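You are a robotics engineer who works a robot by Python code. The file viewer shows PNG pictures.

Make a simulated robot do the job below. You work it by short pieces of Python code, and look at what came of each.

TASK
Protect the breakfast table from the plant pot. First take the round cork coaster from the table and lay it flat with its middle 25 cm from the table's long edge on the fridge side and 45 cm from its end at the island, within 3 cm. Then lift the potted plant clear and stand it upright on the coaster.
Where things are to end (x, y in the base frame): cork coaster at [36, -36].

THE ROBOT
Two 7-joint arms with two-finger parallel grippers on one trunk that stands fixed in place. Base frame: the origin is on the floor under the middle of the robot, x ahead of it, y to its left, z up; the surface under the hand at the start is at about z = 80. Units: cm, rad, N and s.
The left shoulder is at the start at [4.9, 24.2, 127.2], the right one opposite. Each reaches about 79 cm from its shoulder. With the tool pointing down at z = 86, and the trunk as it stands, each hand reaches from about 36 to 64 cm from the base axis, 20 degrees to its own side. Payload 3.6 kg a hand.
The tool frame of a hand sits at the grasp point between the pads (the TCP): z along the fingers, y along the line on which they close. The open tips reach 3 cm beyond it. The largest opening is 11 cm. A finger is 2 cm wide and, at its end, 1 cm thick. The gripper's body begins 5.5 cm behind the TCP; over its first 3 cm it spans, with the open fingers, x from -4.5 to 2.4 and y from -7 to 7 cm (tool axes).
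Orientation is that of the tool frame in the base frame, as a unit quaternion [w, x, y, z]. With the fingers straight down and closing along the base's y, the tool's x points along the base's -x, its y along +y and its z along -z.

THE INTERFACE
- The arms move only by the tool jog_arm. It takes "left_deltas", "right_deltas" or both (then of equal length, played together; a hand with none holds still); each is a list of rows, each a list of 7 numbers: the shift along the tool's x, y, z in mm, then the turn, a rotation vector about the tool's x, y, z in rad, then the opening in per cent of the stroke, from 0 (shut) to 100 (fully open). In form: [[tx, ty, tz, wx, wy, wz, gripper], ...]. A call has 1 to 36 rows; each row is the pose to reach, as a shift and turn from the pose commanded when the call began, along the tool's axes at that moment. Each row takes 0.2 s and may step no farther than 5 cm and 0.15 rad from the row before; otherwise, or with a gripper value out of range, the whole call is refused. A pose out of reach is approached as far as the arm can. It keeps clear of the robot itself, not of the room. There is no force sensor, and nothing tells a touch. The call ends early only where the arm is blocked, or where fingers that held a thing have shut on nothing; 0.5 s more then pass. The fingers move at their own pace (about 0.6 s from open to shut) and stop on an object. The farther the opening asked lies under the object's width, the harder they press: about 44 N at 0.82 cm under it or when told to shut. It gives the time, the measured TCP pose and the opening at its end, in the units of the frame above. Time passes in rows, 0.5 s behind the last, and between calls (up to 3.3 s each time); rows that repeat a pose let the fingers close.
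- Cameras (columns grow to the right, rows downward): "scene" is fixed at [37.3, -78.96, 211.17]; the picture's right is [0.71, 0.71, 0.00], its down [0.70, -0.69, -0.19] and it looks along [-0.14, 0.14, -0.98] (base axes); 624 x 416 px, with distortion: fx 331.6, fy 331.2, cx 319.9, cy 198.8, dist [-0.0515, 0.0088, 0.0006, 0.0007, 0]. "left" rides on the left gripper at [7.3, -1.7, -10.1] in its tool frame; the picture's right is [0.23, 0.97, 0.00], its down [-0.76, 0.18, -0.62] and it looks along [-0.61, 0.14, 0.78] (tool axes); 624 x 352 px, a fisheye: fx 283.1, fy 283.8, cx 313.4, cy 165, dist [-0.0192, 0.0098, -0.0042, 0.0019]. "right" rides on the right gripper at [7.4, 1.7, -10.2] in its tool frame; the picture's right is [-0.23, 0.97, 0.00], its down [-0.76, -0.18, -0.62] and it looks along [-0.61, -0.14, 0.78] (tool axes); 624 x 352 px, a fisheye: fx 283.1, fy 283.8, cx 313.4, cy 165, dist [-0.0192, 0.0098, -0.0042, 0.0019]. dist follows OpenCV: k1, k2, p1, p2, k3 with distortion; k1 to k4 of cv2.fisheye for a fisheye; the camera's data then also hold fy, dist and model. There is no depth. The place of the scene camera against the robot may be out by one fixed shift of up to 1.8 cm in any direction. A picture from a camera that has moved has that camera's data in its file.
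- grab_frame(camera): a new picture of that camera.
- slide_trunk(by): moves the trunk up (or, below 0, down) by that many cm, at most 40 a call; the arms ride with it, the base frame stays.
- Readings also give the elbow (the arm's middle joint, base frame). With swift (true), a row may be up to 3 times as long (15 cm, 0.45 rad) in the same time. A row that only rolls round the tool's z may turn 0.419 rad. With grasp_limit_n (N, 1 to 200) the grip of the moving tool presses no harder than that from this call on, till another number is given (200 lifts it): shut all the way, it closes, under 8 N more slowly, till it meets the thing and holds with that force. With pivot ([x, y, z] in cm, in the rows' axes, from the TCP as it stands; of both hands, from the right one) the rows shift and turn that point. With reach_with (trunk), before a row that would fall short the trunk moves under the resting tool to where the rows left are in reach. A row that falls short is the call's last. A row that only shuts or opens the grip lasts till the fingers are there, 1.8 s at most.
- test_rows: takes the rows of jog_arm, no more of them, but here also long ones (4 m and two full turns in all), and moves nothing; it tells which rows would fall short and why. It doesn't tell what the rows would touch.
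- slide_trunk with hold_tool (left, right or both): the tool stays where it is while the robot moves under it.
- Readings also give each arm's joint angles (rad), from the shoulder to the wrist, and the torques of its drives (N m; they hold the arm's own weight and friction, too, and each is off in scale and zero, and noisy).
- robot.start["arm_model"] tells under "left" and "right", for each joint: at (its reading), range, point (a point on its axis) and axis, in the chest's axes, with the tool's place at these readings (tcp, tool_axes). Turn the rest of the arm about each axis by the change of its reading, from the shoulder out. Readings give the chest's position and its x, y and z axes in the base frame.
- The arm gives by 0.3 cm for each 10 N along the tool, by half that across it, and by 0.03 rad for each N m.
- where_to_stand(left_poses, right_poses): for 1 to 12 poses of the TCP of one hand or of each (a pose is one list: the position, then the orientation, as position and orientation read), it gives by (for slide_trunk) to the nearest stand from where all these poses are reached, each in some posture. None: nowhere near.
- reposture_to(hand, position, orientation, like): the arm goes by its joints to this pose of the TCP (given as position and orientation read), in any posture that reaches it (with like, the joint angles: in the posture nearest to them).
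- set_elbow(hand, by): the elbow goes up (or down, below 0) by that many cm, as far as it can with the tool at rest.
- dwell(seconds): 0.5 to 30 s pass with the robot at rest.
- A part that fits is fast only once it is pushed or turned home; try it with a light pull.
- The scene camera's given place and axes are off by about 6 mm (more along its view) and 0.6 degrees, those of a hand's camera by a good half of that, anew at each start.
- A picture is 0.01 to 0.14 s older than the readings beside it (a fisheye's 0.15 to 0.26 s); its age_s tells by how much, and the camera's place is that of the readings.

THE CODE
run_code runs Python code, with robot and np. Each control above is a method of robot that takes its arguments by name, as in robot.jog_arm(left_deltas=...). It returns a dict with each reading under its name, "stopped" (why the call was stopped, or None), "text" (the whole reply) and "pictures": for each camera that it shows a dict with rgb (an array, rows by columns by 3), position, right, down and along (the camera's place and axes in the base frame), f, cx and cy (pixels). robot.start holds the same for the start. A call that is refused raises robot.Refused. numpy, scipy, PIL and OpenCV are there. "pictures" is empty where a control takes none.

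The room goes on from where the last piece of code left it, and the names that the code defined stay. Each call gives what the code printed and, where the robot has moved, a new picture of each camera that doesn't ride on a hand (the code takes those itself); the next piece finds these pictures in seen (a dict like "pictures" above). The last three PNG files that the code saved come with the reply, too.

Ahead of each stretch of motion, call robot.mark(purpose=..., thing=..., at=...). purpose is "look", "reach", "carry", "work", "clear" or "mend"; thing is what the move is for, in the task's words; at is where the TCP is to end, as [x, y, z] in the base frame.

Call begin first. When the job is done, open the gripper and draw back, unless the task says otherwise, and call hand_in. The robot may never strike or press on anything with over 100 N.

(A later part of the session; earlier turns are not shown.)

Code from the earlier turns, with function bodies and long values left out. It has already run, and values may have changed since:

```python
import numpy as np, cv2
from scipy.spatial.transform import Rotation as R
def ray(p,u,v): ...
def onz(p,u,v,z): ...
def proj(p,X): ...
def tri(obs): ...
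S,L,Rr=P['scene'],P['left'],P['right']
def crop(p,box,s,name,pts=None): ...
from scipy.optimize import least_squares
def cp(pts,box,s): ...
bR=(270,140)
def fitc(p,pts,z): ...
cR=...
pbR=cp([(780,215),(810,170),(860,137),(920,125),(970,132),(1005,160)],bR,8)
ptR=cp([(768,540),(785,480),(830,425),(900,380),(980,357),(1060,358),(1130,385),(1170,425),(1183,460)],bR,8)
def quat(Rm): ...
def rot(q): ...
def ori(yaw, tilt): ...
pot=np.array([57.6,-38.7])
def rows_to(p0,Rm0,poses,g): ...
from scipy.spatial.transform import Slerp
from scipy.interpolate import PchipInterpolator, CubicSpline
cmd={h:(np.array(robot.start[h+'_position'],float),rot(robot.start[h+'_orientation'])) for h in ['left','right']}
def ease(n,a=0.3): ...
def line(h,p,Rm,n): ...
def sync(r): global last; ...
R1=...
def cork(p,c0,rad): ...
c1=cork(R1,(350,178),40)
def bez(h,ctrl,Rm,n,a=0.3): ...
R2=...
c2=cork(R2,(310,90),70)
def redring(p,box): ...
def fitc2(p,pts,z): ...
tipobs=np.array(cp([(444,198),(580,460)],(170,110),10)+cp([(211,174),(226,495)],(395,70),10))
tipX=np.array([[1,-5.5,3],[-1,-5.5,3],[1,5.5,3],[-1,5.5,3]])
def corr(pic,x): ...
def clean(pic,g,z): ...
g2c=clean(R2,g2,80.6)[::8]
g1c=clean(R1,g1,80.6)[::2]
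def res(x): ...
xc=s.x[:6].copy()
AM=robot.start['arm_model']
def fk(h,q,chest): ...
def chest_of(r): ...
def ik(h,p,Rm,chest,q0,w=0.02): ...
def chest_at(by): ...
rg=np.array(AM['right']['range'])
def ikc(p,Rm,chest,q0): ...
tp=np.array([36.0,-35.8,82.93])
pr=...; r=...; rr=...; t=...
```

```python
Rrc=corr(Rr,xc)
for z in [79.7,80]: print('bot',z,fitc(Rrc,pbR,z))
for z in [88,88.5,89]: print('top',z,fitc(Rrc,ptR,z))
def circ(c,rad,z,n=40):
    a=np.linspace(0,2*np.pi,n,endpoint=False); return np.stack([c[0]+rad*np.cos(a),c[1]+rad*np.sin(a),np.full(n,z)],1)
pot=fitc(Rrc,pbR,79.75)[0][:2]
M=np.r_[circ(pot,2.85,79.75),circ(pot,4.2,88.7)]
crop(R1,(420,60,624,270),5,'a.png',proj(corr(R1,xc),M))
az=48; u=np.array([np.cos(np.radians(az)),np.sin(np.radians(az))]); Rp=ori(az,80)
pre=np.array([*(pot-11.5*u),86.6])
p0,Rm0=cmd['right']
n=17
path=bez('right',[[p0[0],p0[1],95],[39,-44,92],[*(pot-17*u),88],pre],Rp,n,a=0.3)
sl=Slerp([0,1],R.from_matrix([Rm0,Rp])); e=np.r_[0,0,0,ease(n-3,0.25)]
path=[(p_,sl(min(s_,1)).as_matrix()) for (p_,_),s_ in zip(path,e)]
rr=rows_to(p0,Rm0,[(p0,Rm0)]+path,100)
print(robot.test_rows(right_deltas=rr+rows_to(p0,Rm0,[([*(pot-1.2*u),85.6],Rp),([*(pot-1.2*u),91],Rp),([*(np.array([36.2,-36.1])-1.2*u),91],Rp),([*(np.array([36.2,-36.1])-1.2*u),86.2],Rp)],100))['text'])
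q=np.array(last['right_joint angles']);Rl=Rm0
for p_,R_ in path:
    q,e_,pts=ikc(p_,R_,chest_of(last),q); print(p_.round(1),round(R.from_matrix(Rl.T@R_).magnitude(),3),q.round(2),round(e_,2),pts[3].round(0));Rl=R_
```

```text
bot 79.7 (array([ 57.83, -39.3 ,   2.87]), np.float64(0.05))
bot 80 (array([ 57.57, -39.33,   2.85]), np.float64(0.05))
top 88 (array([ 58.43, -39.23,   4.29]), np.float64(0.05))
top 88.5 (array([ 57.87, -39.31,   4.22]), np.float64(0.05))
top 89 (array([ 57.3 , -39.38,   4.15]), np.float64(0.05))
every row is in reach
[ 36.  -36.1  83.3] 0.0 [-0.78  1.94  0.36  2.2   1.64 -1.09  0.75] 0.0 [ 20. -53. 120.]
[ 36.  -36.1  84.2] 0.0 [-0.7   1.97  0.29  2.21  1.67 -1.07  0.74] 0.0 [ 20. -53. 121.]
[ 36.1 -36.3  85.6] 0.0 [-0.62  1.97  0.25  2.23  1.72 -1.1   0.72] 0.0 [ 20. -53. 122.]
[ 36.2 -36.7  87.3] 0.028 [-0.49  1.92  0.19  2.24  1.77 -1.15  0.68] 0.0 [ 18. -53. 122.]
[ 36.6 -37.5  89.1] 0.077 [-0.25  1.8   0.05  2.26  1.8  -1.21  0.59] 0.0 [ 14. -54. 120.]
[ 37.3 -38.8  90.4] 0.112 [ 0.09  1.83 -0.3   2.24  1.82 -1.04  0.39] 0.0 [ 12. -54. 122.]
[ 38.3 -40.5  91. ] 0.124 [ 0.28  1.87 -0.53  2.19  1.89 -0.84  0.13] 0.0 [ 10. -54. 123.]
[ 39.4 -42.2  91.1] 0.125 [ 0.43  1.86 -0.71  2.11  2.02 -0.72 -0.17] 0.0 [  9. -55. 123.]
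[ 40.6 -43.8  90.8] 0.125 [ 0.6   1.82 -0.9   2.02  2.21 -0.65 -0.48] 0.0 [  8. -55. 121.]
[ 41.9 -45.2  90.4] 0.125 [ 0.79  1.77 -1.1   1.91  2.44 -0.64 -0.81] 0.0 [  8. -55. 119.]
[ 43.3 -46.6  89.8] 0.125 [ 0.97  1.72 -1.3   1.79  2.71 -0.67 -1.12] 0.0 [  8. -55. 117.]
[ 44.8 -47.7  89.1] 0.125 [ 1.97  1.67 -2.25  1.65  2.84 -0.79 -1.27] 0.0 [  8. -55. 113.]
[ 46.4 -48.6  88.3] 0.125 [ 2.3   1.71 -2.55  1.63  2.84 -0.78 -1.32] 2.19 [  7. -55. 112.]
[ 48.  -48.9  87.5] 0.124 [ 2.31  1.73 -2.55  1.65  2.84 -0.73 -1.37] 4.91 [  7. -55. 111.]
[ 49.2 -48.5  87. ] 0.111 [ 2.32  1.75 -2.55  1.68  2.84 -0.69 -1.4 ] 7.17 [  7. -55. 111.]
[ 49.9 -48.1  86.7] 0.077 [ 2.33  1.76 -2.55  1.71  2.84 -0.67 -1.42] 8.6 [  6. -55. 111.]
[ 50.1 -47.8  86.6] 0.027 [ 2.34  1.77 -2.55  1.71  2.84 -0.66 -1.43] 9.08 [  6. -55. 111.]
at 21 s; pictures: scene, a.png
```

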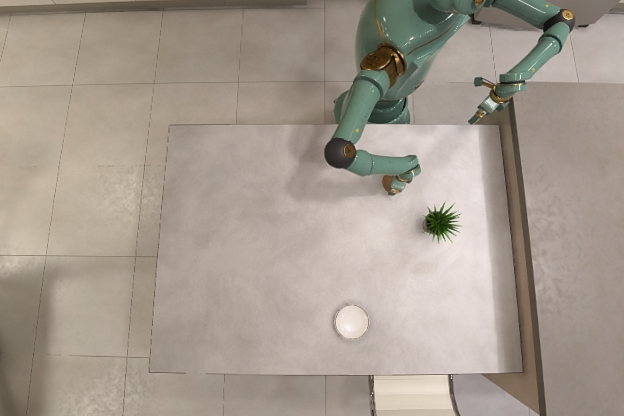

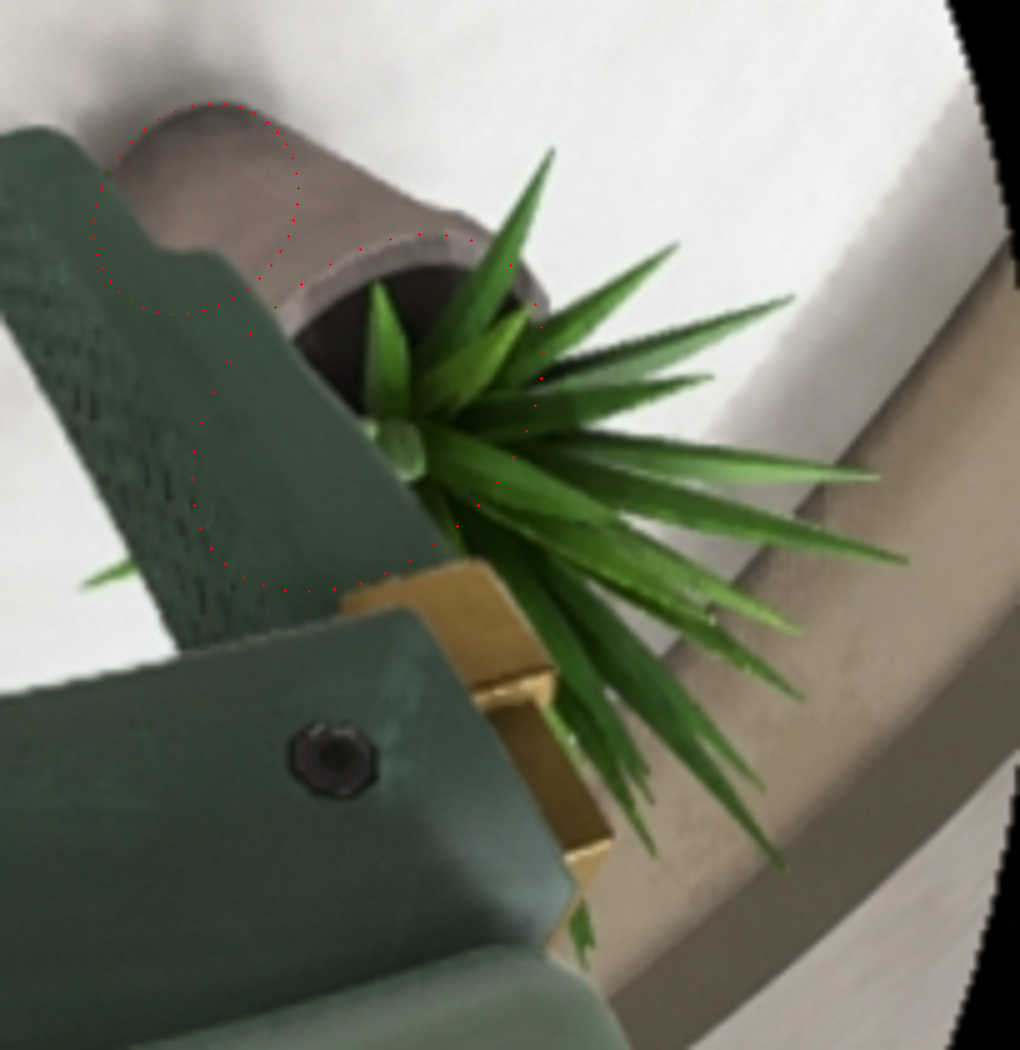

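```python
def Rz(a): return R.from_euler('z',a).as_matrix()
GP=np.array([[x,y,z] for x in(-1,1) for y in(-6.5,-5.5,5.5,6.5) for z in(3,0,-3)]+[[x,y,z] for x in(-4.5,2.4) for y in(-7,-3.5,0,3.5,7) for z in(-5.5,-8.5)]+[[7.4+a,1.7+b,-10.3+c] for a in(-1.5,3) for b in(-2.5,2.5) for c in(-3,1)])
def clear(p_,R_,c):
    W=p_+GP@R_.T; return round(W[:,2].min()-79.8,1),round(np.linalg.norm(W[:,:2]-c,axis=1).min(),1)
def ike(p,Rm,chest,q0,ez):
    def f(q):
        pts,T=fk('right',q,chest); return np.r_[pts[-1]-p,20*R.from_matrix(T.T@Rm).as_rotvec(),0.01*(q-q0),0.1*(pts[3,2]-ez)]
    s=least_squares(f,q0,max_nfev=40); return s.x,np.linalg.norm(s.fun[:6]),fk('right',s.x,chest)[0]
ch=chest_of(last)
for az in [35,48,58]:
    u=np.array([np.cos(np.radians(az)),np.sin(np.radians(az))]); Rg=ori(az,80)@Rz(np.pi)
    for nm,p_ in [('pre',[*(pot-11.5*u),86.6]),('grasp',[*(pot-1.2*u),85.6]),('place',[*(np.array([36.2,-36.1])-1.2*u),86.2]),('back',[*(np.array([36.2,-36.1])-12*u),88])]:
        for ez in [92,98,104]:
            q,e_,pts=ike(np.array(p_),Rg,ch,np.array([0.1,.8,.15,1.3,2.6,-1.2,1.9]),ez); print(az,nm,q.round(2),round(e_,2),pts[3].round(0))
```

```text
35 pre [-0.02  0.71  0.39  1.5   2.39 -1.13  2.  ] 0.0 [  7. -45.  92.]
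35 pre [-0.13  0.98  0.14  1.5   2.8  -0.86  1.64] 0.0 [  6. -50.  98.]
35 pre [-0.13  1.23 -0.15  1.5   3.37 -0.77  1.21] 0.0 [  8. -53. 104.]
35 grasp [ 0.26  0.72  0.03  1.39  2.3  -0.89  1.94] 0.0 [ 13. -45.  92.]
35 grasp [ 0.34  1.   -0.4   1.39  2.88 -0.63  1.5 ] 0.0 [ 14. -50.  98.]
35 grasp [ 0.72  1.2  -1.07  1.39  3.66 -0.62  0.96] 0.0 [ 17. -52. 104.]
35 place [-0.51  0.41  0.58  2.04  2.29 -1.04  1.98] 0.0 [ -7. -38.  92.]
35 place [-0.69  0.68  0.46  2.04  2.58 -0.72  1.61] 0.0 [ -8. -45.  98.]
35 place [-0.86  0.95  0.38  2.04  3.17 -0.57  1.02] 0.0 [ -5. -50. 104.]
35 back [-0.56  0.25  0.95  1.97  2.54 -1.55  2.13] 0.0 [-10. -34.  92.]
35 back [-0.79  0.43  0.81  1.97  2.69 -1.24  1.82] 0.0 [-13. -39.  98.]
35 back [-1.01  0.63  0.72  1.97  2.95 -1.04  1.47] 0.0 [-13. -44. 104.]
48 pre [ 0.32  0.67  0.42  1.13  2.45 -1.72  2.14] 0.0 [ 14. -44.  92.]
48 pre [ 0.23  0.99 -0.06  1.13  2.9  -1.36  1.78] 0.0 [ 12. -50.  98.]
48 pre [ 0.45  1.23 -0.69  1.13  3.42 -1.24  1.44] 0.0 [ 14. -53. 104.]
48 grasp [ 0.45  0.65  0.11  1.14  2.37 -1.39  2.01] 0.0 [ 18. -43.  92.]
48 grasp [ 0.53  0.95 -0.48  1.14  2.9  -1.08  1.65] 0.0 [ 18. -49.  98.]
48 grasp [ 0.92  1.13 -1.25  1.14  3.53 -1.01  1.27] 0.0 [ 20. -51. 104.]
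48 place [-0.42  0.52  0.57  1.9   2.46 -1.33  2.02] 0.0 [ -4. -41.  92.]
48 place [-0.59  0.78  0.44  1.9   2.7  -1.03  1.68] 0.0 [ -5. -47.  98.]
48 place [-0.77  1.03  0.36  1.9   3.08 -0.86  1.28] 0.0 [ -2. -51. 104.]
48 back [-0.45  0.45  0.9   1.76  2.71 -1.82  2.21] 0.0 [ -6. -40.  92.]
48 back [-0.69  0.63  0.77  1.76  2.84 -1.52  1.88] 0.0 [ -8. -44.  98.]
48 back [-0.91  0.82  0.69  1.76  3.07 -1.33  1.57] 0.0 [ -8. -48. 104.]
58 pre [ 0.74  0.58  0.71  0.71  2.27 -2.4   2.34] 0.06 [ 24. -43.  95.]
58 pre [ 0.63  0.87 -0.11  0.7   2.85 -1.89  1.96] 0.0 [ 20. -48.  98.]
58 pre [ 0.97  1.1  -1.28  0.7   3.66 -1.7   1.58] 0.0 [ 21. -51. 104.]
58 grasp [ 0.72  0.41  0.57  0.89  2.11 -2.09  2.24] 0.0 [ 25. -38.  92.]
58 grasp [ 0.7   0.87 -0.51  0.89  2.92 -1.46  1.77] 0.0 [ 21. -47.  98.]
58 grasp [ 1.1   1.03 -1.45  0.89  3.6  -1.35  1.42] 0.0 [ 24. -49. 104.]
58 place [-0.32  0.6   0.53  1.79  2.58 -1.55  2.06] 0.0 [ -1. -43.  92.]
58 place [-0.49  0.85  0.39  1.79  2.78 -1.26  1.74] 0.0 [ -2. -48.  98.]
58 place [-0.65  1.1   0.28  1.79  3.1  -1.09  1.39] 0.0 [  1. -52. 104.]
58 back [-0.31  0.57  0.84  1.59  2.84 -2.08  2.31] 0.0 [ -2. -43.  92.]
58 back [-0.56  0.77  0.69  1.59  2.95 -1.75  1.95] 0.0 [ -4. -47.  98.]
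58 back [-0.79  0.97  0.61  1.59  3.16 -1.55  1.64] 0.0 [ -4. -51. 104.]
at 21 s; pictures: none, as the robot has not moved
```

```python
az=42; u=np.array([np.cos(np.radians(az)),np.sin(np.radians(az))]); Rp=ori(az,80); Rg=Rp@Rz(np.pi)
pre=np.array([*(pot-11.5*u),86.6])
p0,Rm0=cmd['right']
n=29
# position and turn share one clock; the hand first rises clear of the coaster
tk=[0,3,6,14,22,26,n]
Pk=np.array([p0,p0+[0,0,3.2],[36.6,-37.5,89.6],[40.5,-44.5,92.5],[*(pot-15.5*u),89.6],[*(pot-12.8*u),87.2],pre])
cs=CubicSpline(tk,Pk,bc_type='clamped')
sl=Slerp([0,1],R.from_matrix([Rm0,Rp])); e=np.minimum(1,np.r_[0,0,ease(n-2,0.15)])
path=[(cs(i+1),sl(s_).as_matrix()@Rz(np.pi*s_)) for i,s_ in enumerate(e)]
rr=rows_to(p0,Rm0,[(p0,Rm0)]+path,100)
Rl=Rm0
for (p_,R_),row in zip(path,rr[1:]):
    print(p_.round(1),round(R.from_matrix(Rl.T@R_).magnitude(),3),clear(p_,R_,pot),np.round(row[3:6],2));Rl=R_
cc=np.array([36.2,-36.1])
print(robot.test_rows(right_deltas=rr+rows_to(p0,Rm0,[([*(pot-1.2*u),85.6],Rg),([*(pot-1.2*u),91],Rg),([*(cc-1.2*u),91],Rg),([*(cc-1.2*u),86.2],Rg),([*(cc-13*u),88],Rg)],100)))
```

```text
[ 36.  -36.1  83.5] 0.0 (np.float64(0.7), np.float64(14.6)) [0. 0. 0.]
[ 36.  -36.   84.7] 0.0 (np.float64(1.9), np.float64(14.6)) [0. 0. 0.]
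[ 36.  -36.1  86.2] 0.026 (np.float64(3.4), np.float64(14.7)) [-0.   -0.01  0.02]
[ 36.1 -36.4  87.5] 0.074 (np.float64(4.6), np.float64(15.1)) [-0.01 -0.04  0.09]
[ 36.3 -36.9  88.6] 0.111 (np.float64(5.6), np.float64(15.9)) [-0.02 -0.09  0.19]
[ 36.6 -37.5  89.6] 0.131 (np.float64(6.3), np.float64(16.9)) [-0.04 -0.14  0.31]
[ 36.9 -38.2  90.4] 0.135 (np.float64(6.8), np.float64(17.4)) [-0.07 -0.19  0.43]
[ 37.3 -39.   91.1] 0.135 (np.float64(7.1), np.float64(17.3)) [-0.11 -0.24  0.55]
[ 37.7 -39.8  91.6] 0.135 (np.float64(7.2), np.float64(16.7)) [-0.15 -0.29  0.67]
[ 38.2 -40.7  92. ] 0.135 (np.float64(7.2), np.float64(15.5)) [-0.2  -0.33  0.79]
[ 38.7 -41.6  92.3] 0.135 (np.float64(7.1), np.float64(14.6)) [-0.26 -0.37  0.91]
[ 39.2 -42.5  92.4] 0.135 (np.float64(6.9), np.float64(13.9)) [-0.33 -0.4   1.02]
[ 39.8 -43.5  92.5] 0.135 (np.float64(6.7), np.float64(12.7)) [-0.4  -0.43  1.13]
[ 40.5 -44.5  92.5] 0.135 (np.float64(6.5), np.float64(11.6)) [-0.47 -0.45  1.24]
[ 41.2 -45.5  92.4] 0.135 (np.float64(6.2), np.float64(10.8)) [-0.56 -0.46  1.35]
[ 42.  -46.5  92.2] 0.135 (np.float64(5.8), np.float64(10.4)) [-0.65 -0.47  1.45]
[ 42.7 -47.4  92. ] 0.135 (np.float64(5.4), np.float64(10.4)) [-0.74 -0.47  1.55]
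[ 43.5 -48.2  91.6] 0.135 (np.float64(5.0), np.float64(10.3)) [-0.84 -0.46  1.65]
[ 44.2 -48.9  91.2] 0.135 (np.float64(4.7), np.float64(10.5)) [-0.95 -0.44  1.74]
[ 45.  -49.4  90.7] 0.135 (np.float64(4.4), np.float64(10.9)) [-1.05 -0.4   1.83]
[ 45.6 -49.7  90.2] 0.135 (np.float64(4.2), np.float64(11.3)) [-1.16 -0.36  1.91]
[ 46.3 -49.7  89.6] 0.135 (np.float64(4.1), np.float64(11.6)) [-1.28 -0.31  1.99]
[ 46.8 -49.4  88.9] 0.135 (np.float64(4.0), np.float64(11.6)) [-1.39 -0.24  2.06]
[ 47.3 -49.   88.3] 0.135 (np.float64(4.0), np.float64(11.4)) [-1.51 -0.16  2.12]
[ 47.8 -48.4  87.7] 0.135 (np.float64(3.5), np.float64(11.1)) [-1.62 -0.07  2.17]
[ 48.3 -47.9  87.2] 0.131 (np.float64(3.3), np.float64(10.8)) [-1.73  0.04  2.21]
[ 48.7 -47.4  86.9] 0.111 (np.float64(3.2), np.float64(10.4)) [-1.82  0.14  2.24]
[ 49.1 -47.1  86.7] 0.074 (np.float64(3.3), np.float64(10.1)) [-1.87  0.21  2.26]
[ 49.2 -47.   86.6] 0.026 (np.float64(3.3), np.float64(10.0)) [-1.89  0.24  2.26]
{'stopped': None, 'text': 'every row is in reach', 'every row is in reach': '', 'pictures': {}}
at 21 s; pictures: scene
```

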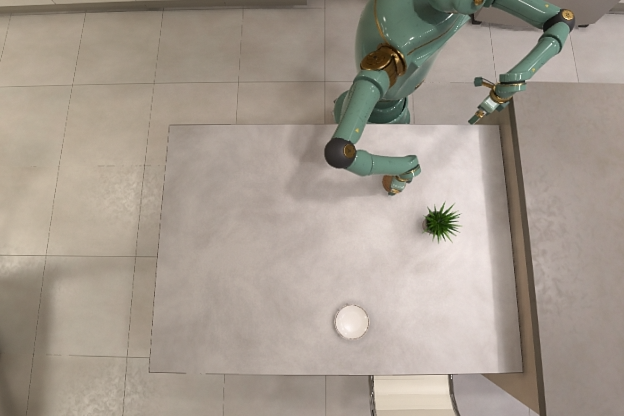

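```python
robot.mark(purpose='clear',thing='cork coaster',at=p0.round(1).tolist())
r=robot.jog_arm(right_deltas=[[0,0,0,0,0,0,100]]); print(r['right_position'],r['right_gripper_width']); sync(r)
R6=robot.grab_frame(camera='right')['pictures']['right']
g6=redring(R6,(225,45,405,215))
for z in [80,80.3,80.6]: print(z,fitc2(corr(R6,xc),g6,z))
if r['right_gripper_width']>10.7:
    robot.mark(purpose='reach',thing='potted plant',at=[*(pot-1.2*u).round(1).tolist(),85.6])
    r=robot.jog_arm(right_deltas=rr[1:]); print(r['text']); sync(r)
    R7=robot.grab_frame(camera='right')['pictures']['right']; L7=robot.grab_frame(camera='left')['pictures']['left']
    crop(R7,(0,0,624,352),2,'a.png',proj(corr(R7,xc),M));crop(L7,(0,0,624,352),2,'b.png')
```

```text
[35.97, -36.16, 82.97] 10.99
80 [ 36.58  -36.105   3.887]
80.3 [ 36.4   -36.152   3.796]
80.6 [ 36.22  -36.199   3.705]
t: 27.8
left_position: [41.09, 2.84, 97.08]
left_orientation: [-0.001, -0.001, 1.0, 0.002]
left_gripper_width: 11.01
left_joint angles: [1.78, 0.337, -1.566, 1.934, 2.224, -1.918, 2.218]
left_joint torques: [13.13, -0.94, 7.11, -0.36, 0.22, 0.04, -0.06]
left_elbow: [38.8, 31.96, 116.1]
right_position: [49.27, -46.85, 86.39]
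right_orientation: [-0.233, 0.715, 0.274, 0.6]
right_gripper_width: 10.99
right_joint angles: [0.099, 0.794, 0.278, 1.318, 2.559, -1.304, 1.955]
right_joint torques: [8.62, 11.03, 5.15, 3.73, 1.1, 0.26, 0.15]
right_elbow: [9.62, -47.04, 93.67]
right joints allow a turn about the tool's z of: [1.222, -5.76]
trunk travel left (down, up): [-26.7, 49.6]
chest position: [6.6, 0.0, 115.38]
chest axes: [[0.9838, 0.0001, -0.1795], [0.0, 1.0, 0.0002], [0.1795, -0.0002, 0.9838]]
at 28 s; pictures: scene, a.png, b.png
```

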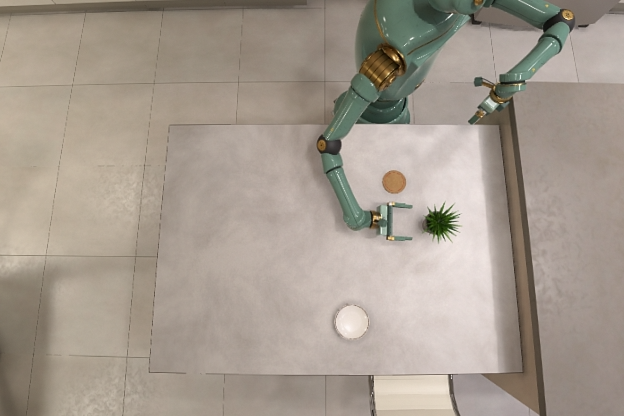

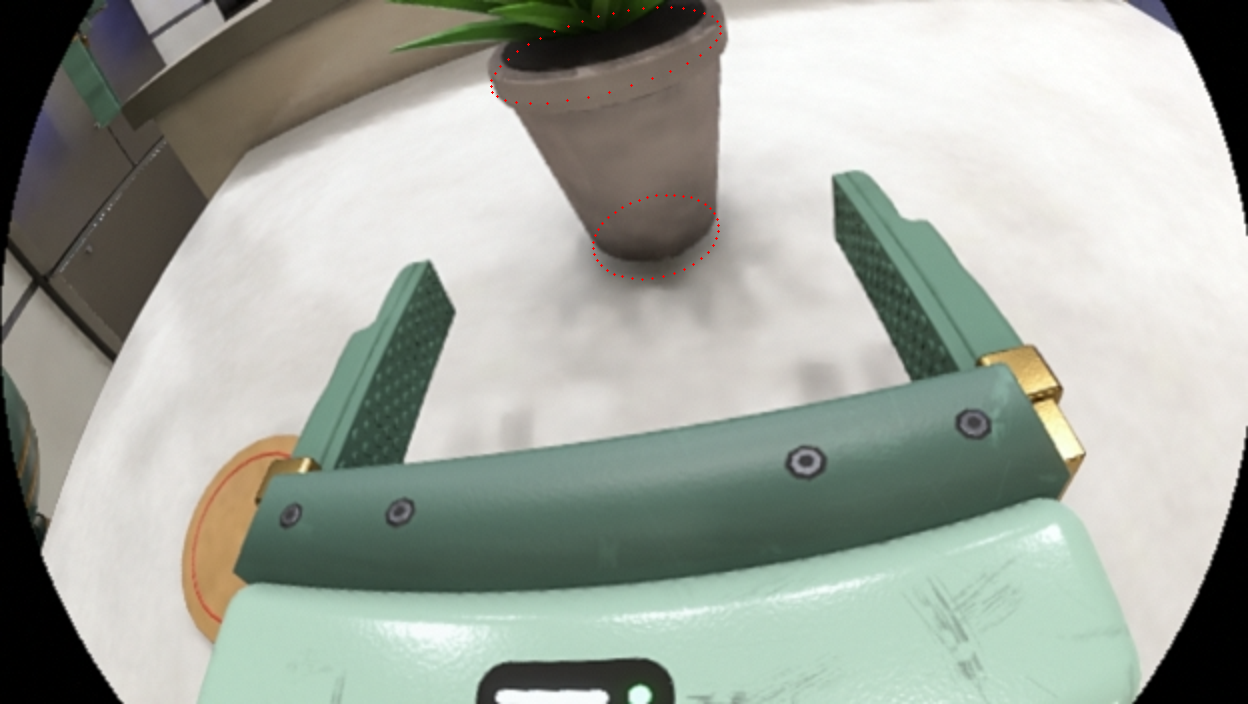

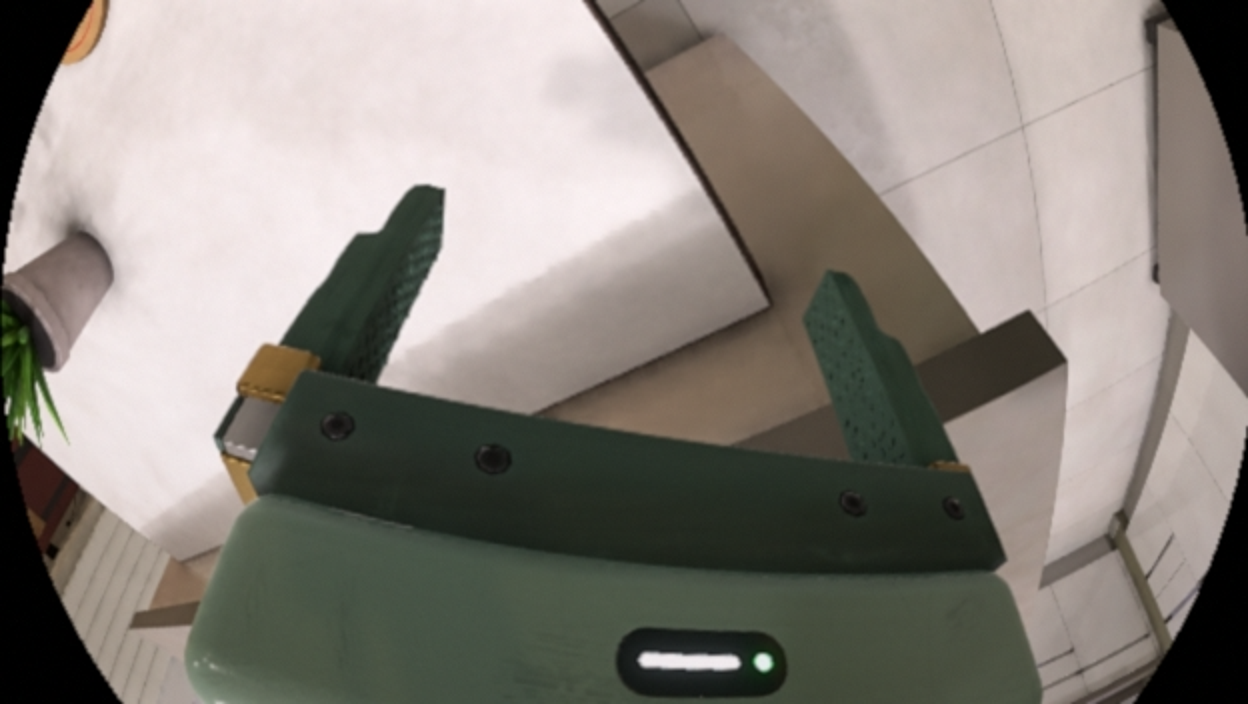

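```python
crop(R7,(190,0,380,145),7,'a.png')
crop(R7,(80,205,170,330),8,'b.png')
crop(seen['scene'],(350,160,470,260),10,'c.png')
p,Rm=cmd['right']; print(Rm.T@(R7['position']-p), R.from_matrix(Rg.T@Rm).as_rotvec())
print((Rm.T@np.stack([R7['right'],R7['down'],R7['along']],1)).round(4))
```

```text
[  7.50002419   1.80426179 -10.17750837] [0.00327915 0.00175684 0.00387919]
[[-0.227  -0.7629 -0.6054]
 [ 0.9738 -0.1803 -0.138 ]
 [-0.0039 -0.6209  0.7838]]
at 28 s; pictures: a.png, b.png, c.png
```

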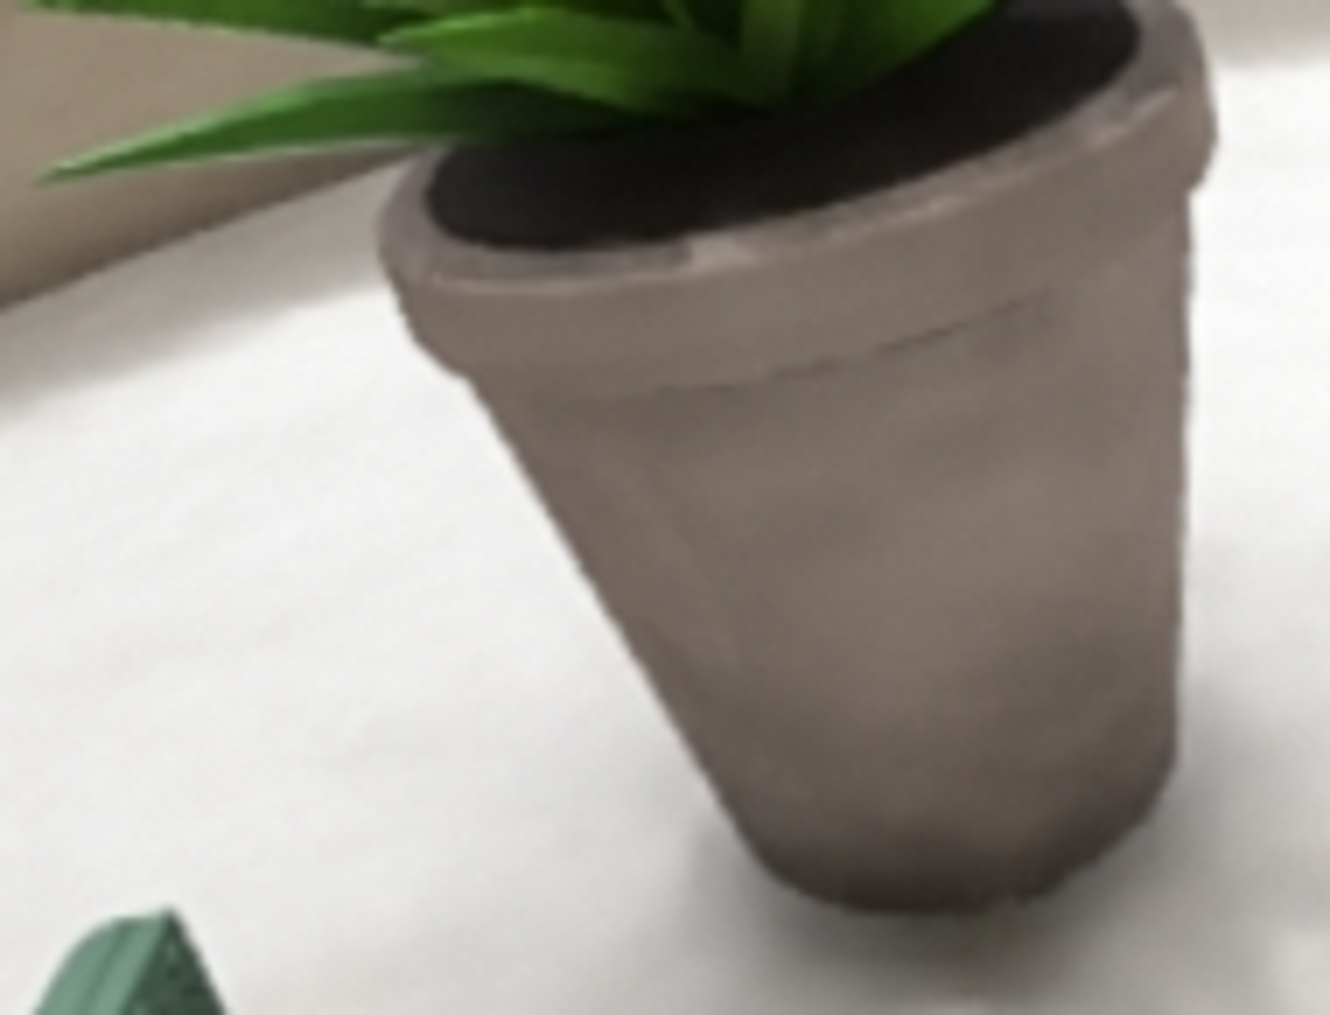

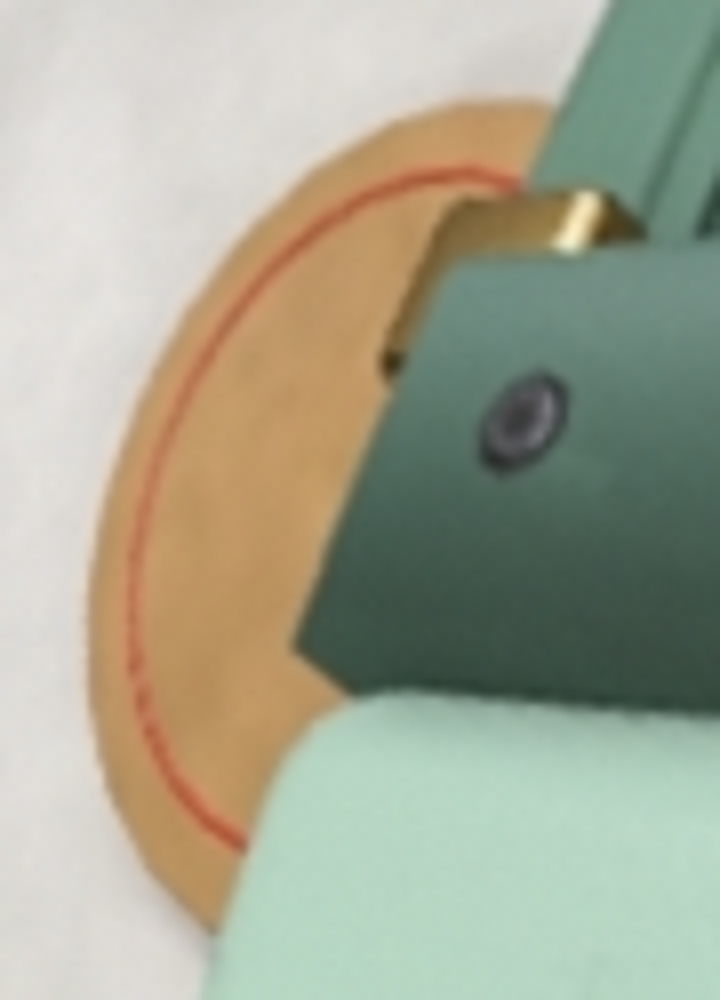

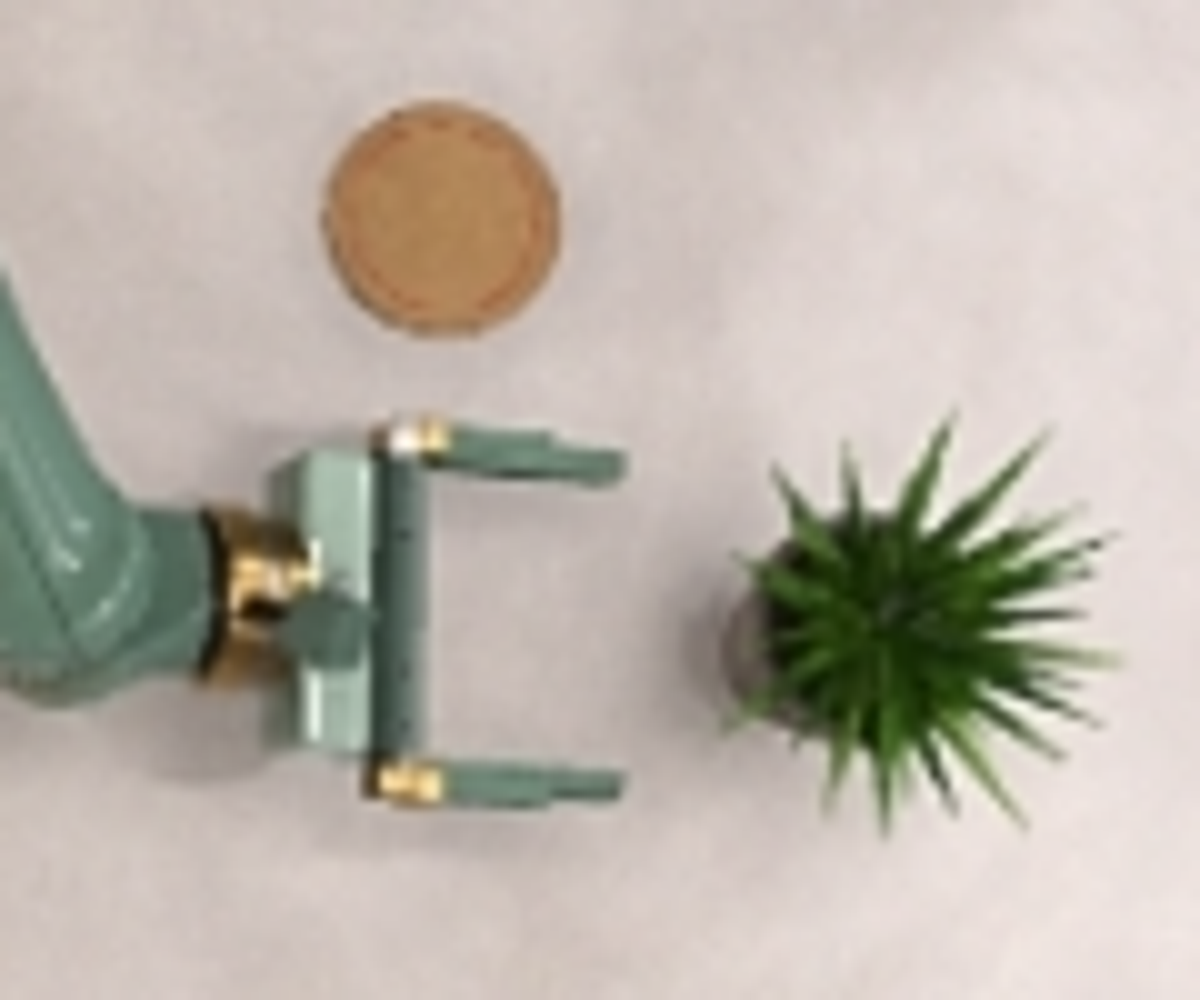

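```python
S7=seen['scene']
pb7=cp([(752,850),(790,885),(850,908),(930,914),(1010,903),(1080,872),(1140,825),(1172,775)],(190,0),7)
pt7=cp([(400,180),(378,230),(400,270),(470,290),(560,290),(680,272),(820,240),(940,206),(1060,160),(1150,110),(1198,55),(1185,10)],(190,0),7)
lip7=cp([(440,362),(500,385),(620,398),(750,380),(880,347),(1010,305),(1190,185)],(190,0),7)
pb1=cp([(108,172),(140,130),(180,108),(220,102),(255,112)],(420,60),5)
pt1=cp([(285,305),(330,265),(390,240),(445,234),(490,245),(535,280),(549,310)],(420,60),5)
g7=cp([(520,187),(460,174),(390,187),(320,230),(250,300),(190,390),(150,490),(133,600),(138,700),(175,790),(243,850)],(80,205),8)
g6c=clean(corr(R6,xc),g6,80.3)[::12]
def res2(x):
    out=[x[:3]/0.3,x[3:6]/0.005]
    zc=x[8]; zt=zc-0.62
    for pic,pts,c,z,rad,sg in [(R2,c2[::4],x[6:8],zc,4.73,.05),(R1,c1[::3],x[6:8],zc,4.71,.1),(Rr,cR,x[6:8],zc,4.75,.15),(R2,g2c,x[6:8],zc,x[9],.05),(R1,g1c,x[6:8],zc,x[9],.1),
        (R6,g6c,x[10:12],zc,x[9],.05),(R7,g7,x[10:12],zc,x[9],.07),
        (R7,pb7,x[12:14],zt,x[14],.1),(R1,pb1,x[12:14],zt,x[14],.15),(Rr,pbR,x[12:14],zt,x[14],.15),
        (R7,pt7,x[12:14],x[15],x[16],.15),(R1,pt1,x[12:14],x[15],x[16],.15),(Rr,ptR,x[12:14],x[15],x[16],.15)]:
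        q=corr(pic,x); Q=np.array([onz(q,u_,v_,z)[:2] for u_,v_ in pts])
        out.append((np.linalg.norm(Q-c,axis=1)-rad)/sg*np.sqrt(4/len(pts)))
    return np.concatenate(out)
s=least_squares(res2,[0,0,0,0,0,0,65,-55,80.6,3.8,36.2,-36.1,57.8,-39.3,2.85,89,4.2])
print(s.x.round(3),s.cost); print(np.sqrt(np.diag(np.linalg.inv(s.jac.T@s.jac))).round(3))
x2=s.x.copy(); pot2=x2[12:14]; cc=x2[10:12]
q7=corr(R7,x2)
for z in [87.5,87.8,88.1,88.4]: print('lip',z,fitc(q7,lip7,z))
# fingertip corners in the tool frame
p,Rm=cmd['right']
for (uu,vv),X in zip(tipobs,tipX):
    o,d=ray(q7,uu,vv); o=Rm.T@(o-p); d=Rm.T@d; print('tip',(o+d*(X[0]-o[0])/d[0]).round(2))
# leaves
q1=corr(R1,x2); q0=corr(Rr,x2)
for nm,obs in [('A',[(q7,*cp([(35,182)],(190,0),7)[0]),(q1,*cp([(553,148)],(420,60),5)[0]),(q0,*cp([(1190,432)],bR,8)[0])]),('B',[(q7,*cp([(378,42)],(190,0),7)[0]),(q1,*cp([(377,282)],(420,60),5)[0]),(q0,*cp([(1065,345)],bR,8)[0])])]:
    for ob in [obs,obs[:2],obs[1:],obs[::2]]:
        X,e_=tri(ob); print(nm,X.round(1),np.round(e_,2),np.linalg.norm(X[:2]-pot2).round(1))
```

```text
[ 2.2400e-01 -1.5000e-02  4.0000e-01 -7.0000e-03 -7.0000e-03  1.0000e-03
  6.5283e+01 -5.5020e+01  8.0588e+01  3.7460e+00  3.6481e+01 -3.5912e+01
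  5.8234e+01 -3.9171e+01  2.9670e+00  8.8916e+01  4.3690e+00] 20.74655867745955
[0.103 0.045 0.242 0.002 0.002 0.002 0.178 0.064 0.215 0.022 0.138 0.134
 0.206 0.098 0.104 0.202 0.081]
lip 87.5 (array([ 58.65, -38.81,   4.34]), np.float64(0.05))
lip 87.8 (array([ 58.09, -39.4 ,   4.17]), np.float64(0.05))
lip 88.1 (array([ 57.53, -39.99,   4.  ]), np.float64(0.05))
lip 88.4 (array([ 56.97, -40.59,   3.83]), np.float64(0.05))
tip [ 1.   -5.1   2.81]
tip [-1.   -5.19  3.04]
tip [1.   5.73 2.79]
tip [-1.    5.77  2.95]
A [ 52.1 -36.4  91.5] [0.39 1.07 1.36] 6.8
A [ 51.1 -37.6  91.6] [0.07 0.07] 7.3
A [ 52.2 -36.4  91.6] [1.2 1.2] 6.6
A [ 52.6 -35.7  91.7] [0.79 0.79] 6.6
B [ 53.7 -38.8  90.3] [1.15 1.37 1.58] 4.5
B [ 52.4 -41.4  92. ] [0.07 0.07] 6.2
B [ 58.4 -36.4  84.2] [0.11 0.11] 2.8
B [ 53.8 -37.9  90.5] [1.15 1.15] 4.6
at 28 s; pictures: none, as the robot has not moved
```

```python
pot=np.array([58.1,-39.0]); gp2=np.array([*(pot-1.2*u),86.0])
pr=line('right',gp2,Rg,7)+[(gp2,Rg)]*2
rr=rows_to(*cmd['right'],pr,[100]*8+[55])
t=robot.test_rows(right_deltas=rr); print(t['text'])
if 'short' not in t['text']:
    robot.mark(purpose='reach',thing='potted plant',at=gp2.round(1).tolist())
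    r=robot.jog_arm(right_deltas=rr,grasp_limit_n=30); print(r['text']); sync(r)
    R8=robot.grab_frame(camera='right')['pictures']['right']; L8=robot.grab_frame(camera='left')['pictures']['left']
    crop(R8,(0,0,624,352),2,'a.png');crop(L8,(0,60,130,240),5,'b.png')
    S8=robot.grab_frame(camera='scene')['pictures']['scene']; crop(S8,(350,160,470,260),8,'c.png')
```

```text
every row is in reach
t: 30.9
left_position: [41.07, 2.86, 97.09]
left_orientation: [-0.001, -0.001, 1.0, 0.001]
left_gripper_width: 11.01
left_joint angles: [1.78, 0.337, -1.566, 1.934, 2.224, -1.918, 2.218]
left_joint torques: [12.51, -1.15, 6.85, -0.57, 0.19, 0.05, -0.07]
left_elbow: [38.8, 31.96, 116.1]
right_position: [57.13, -39.75, 85.9]
right_orientation: [-0.231, 0.715, 0.272, 0.601]
right_gripper_width: 7.81
right_joint angles: [0.354, 0.695, 0.047, 1.288, 2.342, -1.115, 1.981]
right_joint torques: [12.44, 8.31, 4.49, 3.97, 0.7, 0.2, 0.08]
right_elbow: [15.56, -44.67, 92.07]
right joints allow a turn about the tool's z of: [1.396, -5.236]
trunk travel left (down, up): [-26.7, 49.6]
chest position: [6.57, 0.02, 115.38]
chest axes: [[0.9838, 0.0, -0.1791], [0.0, 1.0, 0.0], [0.1791, -0.0001, 0.9838]]
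at 31 s; pictures: scene, a.png, b.png, c.png
```

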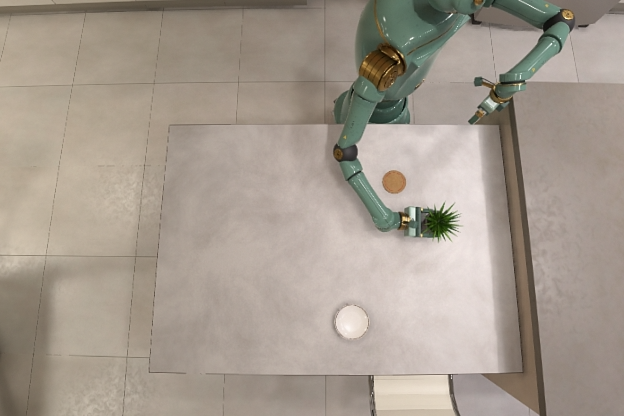

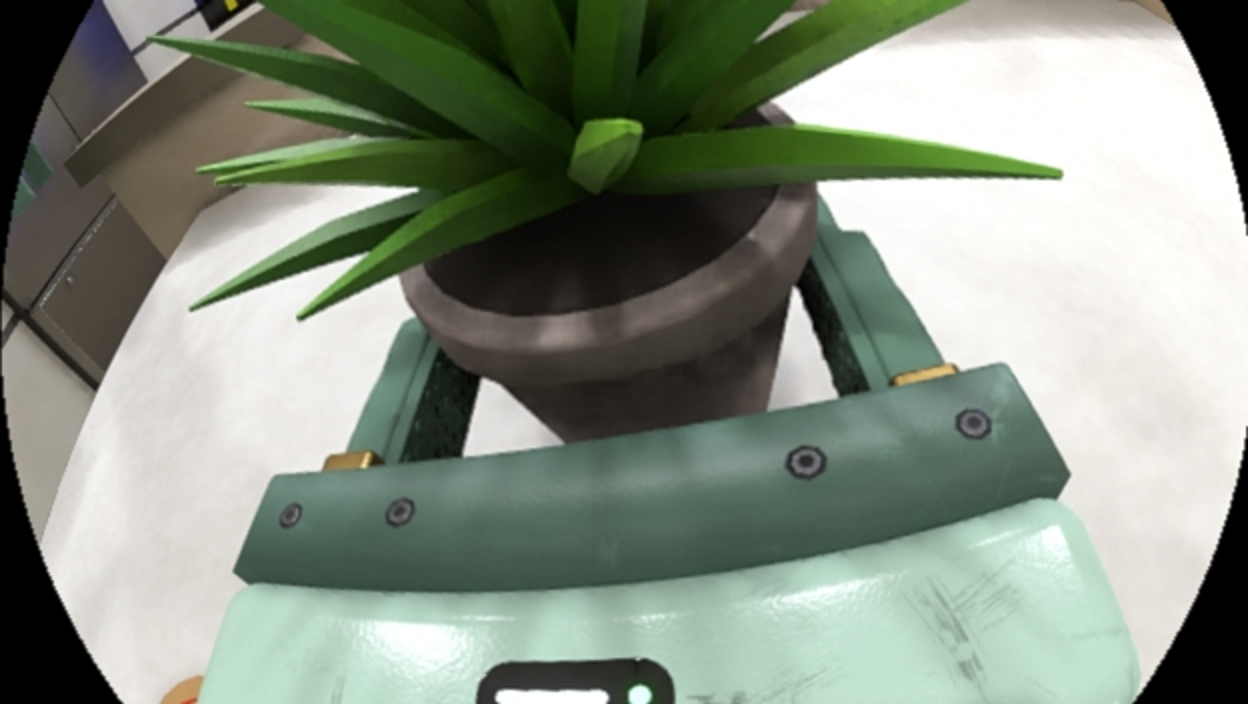

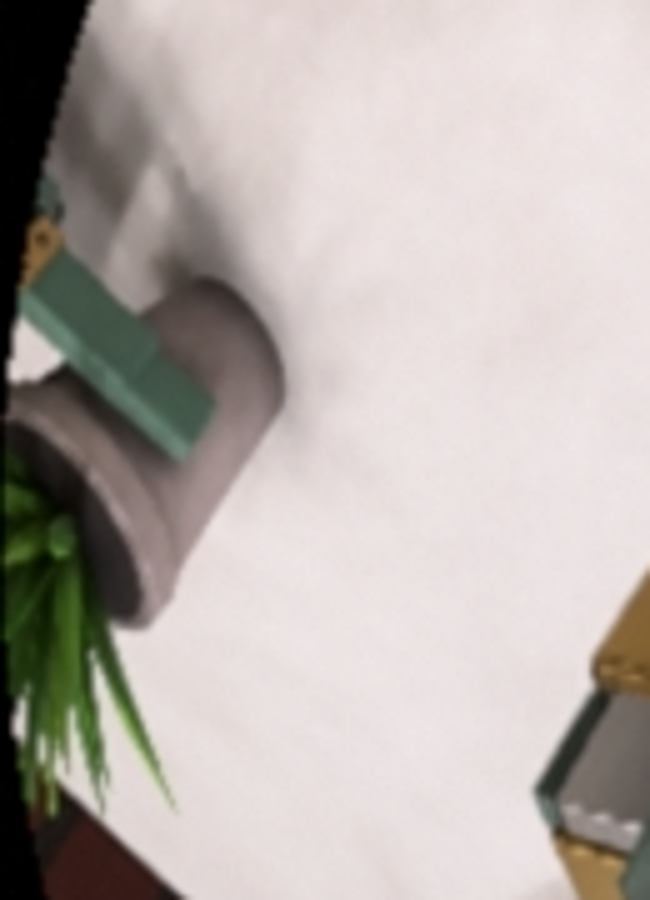

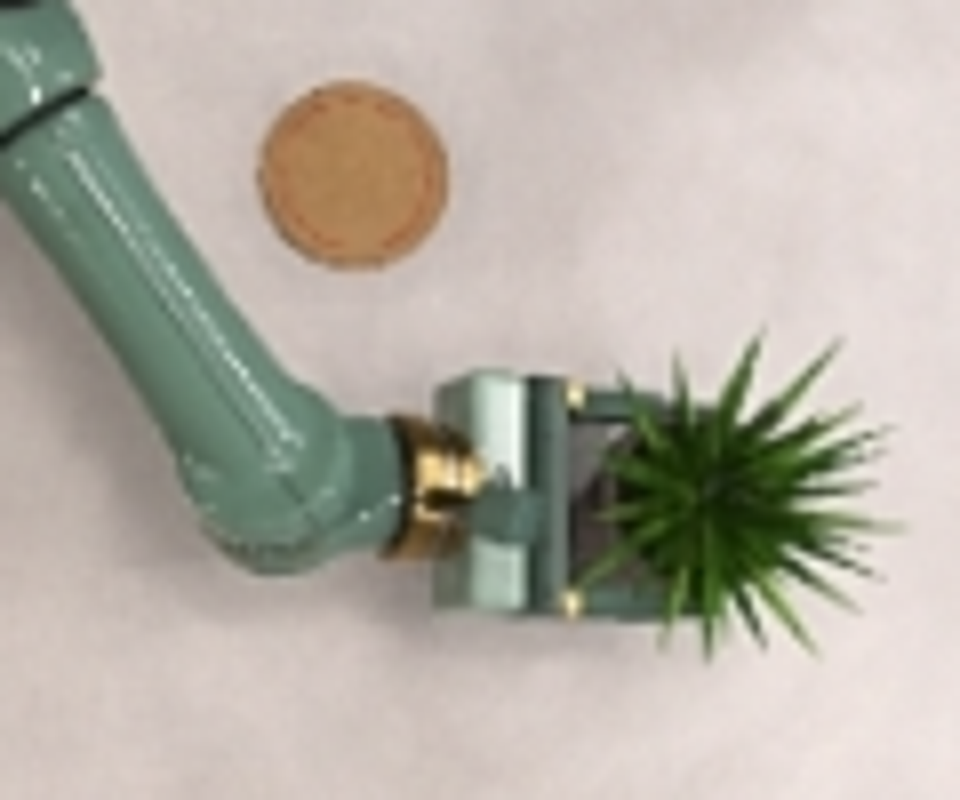

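```python
pg,Rgm=cmd['right']; pg=pg.copy()
cc=np.array([36.35,-36.05]); pl_=np.array([*(pg[:2]+cc-pot),pg[2]+0.6])
robot.mark(purpose='carry',thing='potted plant',at=pl_.round(1).tolist())
pr=bez('right',[pg+[0,0,7],pg+[-1,0,9],[pl_[0]+1,pl_[1],94],[pl_[0],pl_[1],93],pl_+[0,0,1.8]],Rgm,16,a=0.4)
print(np.array([p_ for p_,_ in pr]).round(1))
rr=rows_to(*cmd['right'],pr,55)
t=robot.test_rows(right_deltas=rr); print(t['text'])
if 'short' not in t['text']:
    r=robot.jog_arm(right_deltas=rr); print(r['text']); sync(r)
    R9=robot.grab_frame(camera='right')['pictures']['right']; L9=robot.grab_frame(camera='left')['pictures']['left']
    crop(R9,(0,0,624,352),2,'a.png');crop(L9,(0,0,120,100),8,'b.png')
    S9=robot.grab_frame(camera='scene')['pictures']['scene']; crop(S9,(330,130,450,230),8,'c.png')
    print(R.from_matrix(cmd['right'][1]@Rgm.T).as_rotvec())
```

```text
[[ 57.1 -39.7  86.2]
 [ 57.1 -39.7  87.1]
 [ 56.9 -39.7  88.6]
 [ 56.2 -39.6  90.4]
 [ 54.5 -39.4  92. ]
 [ 52.2 -39.1  92.9]
 [ 49.7 -38.8  93.3]
 [ 47.2 -38.4  93.5]
 [ 44.6 -38.   93.5]
 [ 42.  -37.7  93.3]
 [ 39.6 -37.3  92.9]
 [ 37.4 -37.1  92.1]
 [ 35.9 -36.9  90.9]
 [ 35.4 -36.8  89.5]
 [ 35.4 -36.8  88.6]
 [ 35.4 -36.8  88.3]]
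every row is in reach
t: 34.6
left_position: [41.09, 2.83, 97.09]
left_orientation: [-0.001, -0.001, 1.0, 0.002]
left_gripper_width: 11.01
left_joint angles: [1.784, 0.337, -1.566, 1.936, 2.225, -1.918, 2.218]
left_joint torques: [12.78, -1.11, 6.88, -0.58, 0.19, 0.03, -0.08]
left_elbow: [38.6, 31.91, 115.79]
right_position: [35.4, -36.74, 88.41]
right_orientation: [-0.229, 0.715, 0.273, 0.601]
right_gripper_width: 7.81
right_joint angles: [-0.524, 0.545, 0.59, 2.037, 2.402, -1.094, 2.005]
right_joint torques: [-0.04, 6.13, 5.32, 4.93, 1.42, 0.61, 0.23]
right_elbow: [-6.27, -41.78, 93.75]
right joints allow a turn about the tool's z of: [1.571, -6.109]
trunk travel left (down, up): [-26.7, 49.6]
chest position: [6.47, -0.01, 115.38]
chest axes: [[0.9837, 0.0, -0.18], [0.0, 1.0, 0.0003], [0.18, -0.0003, 0.9837]]
[-0.0040637  -0.00155065 -0.00097441]
at 35 s; pictures: scene, a.png, b.png, c.png
```

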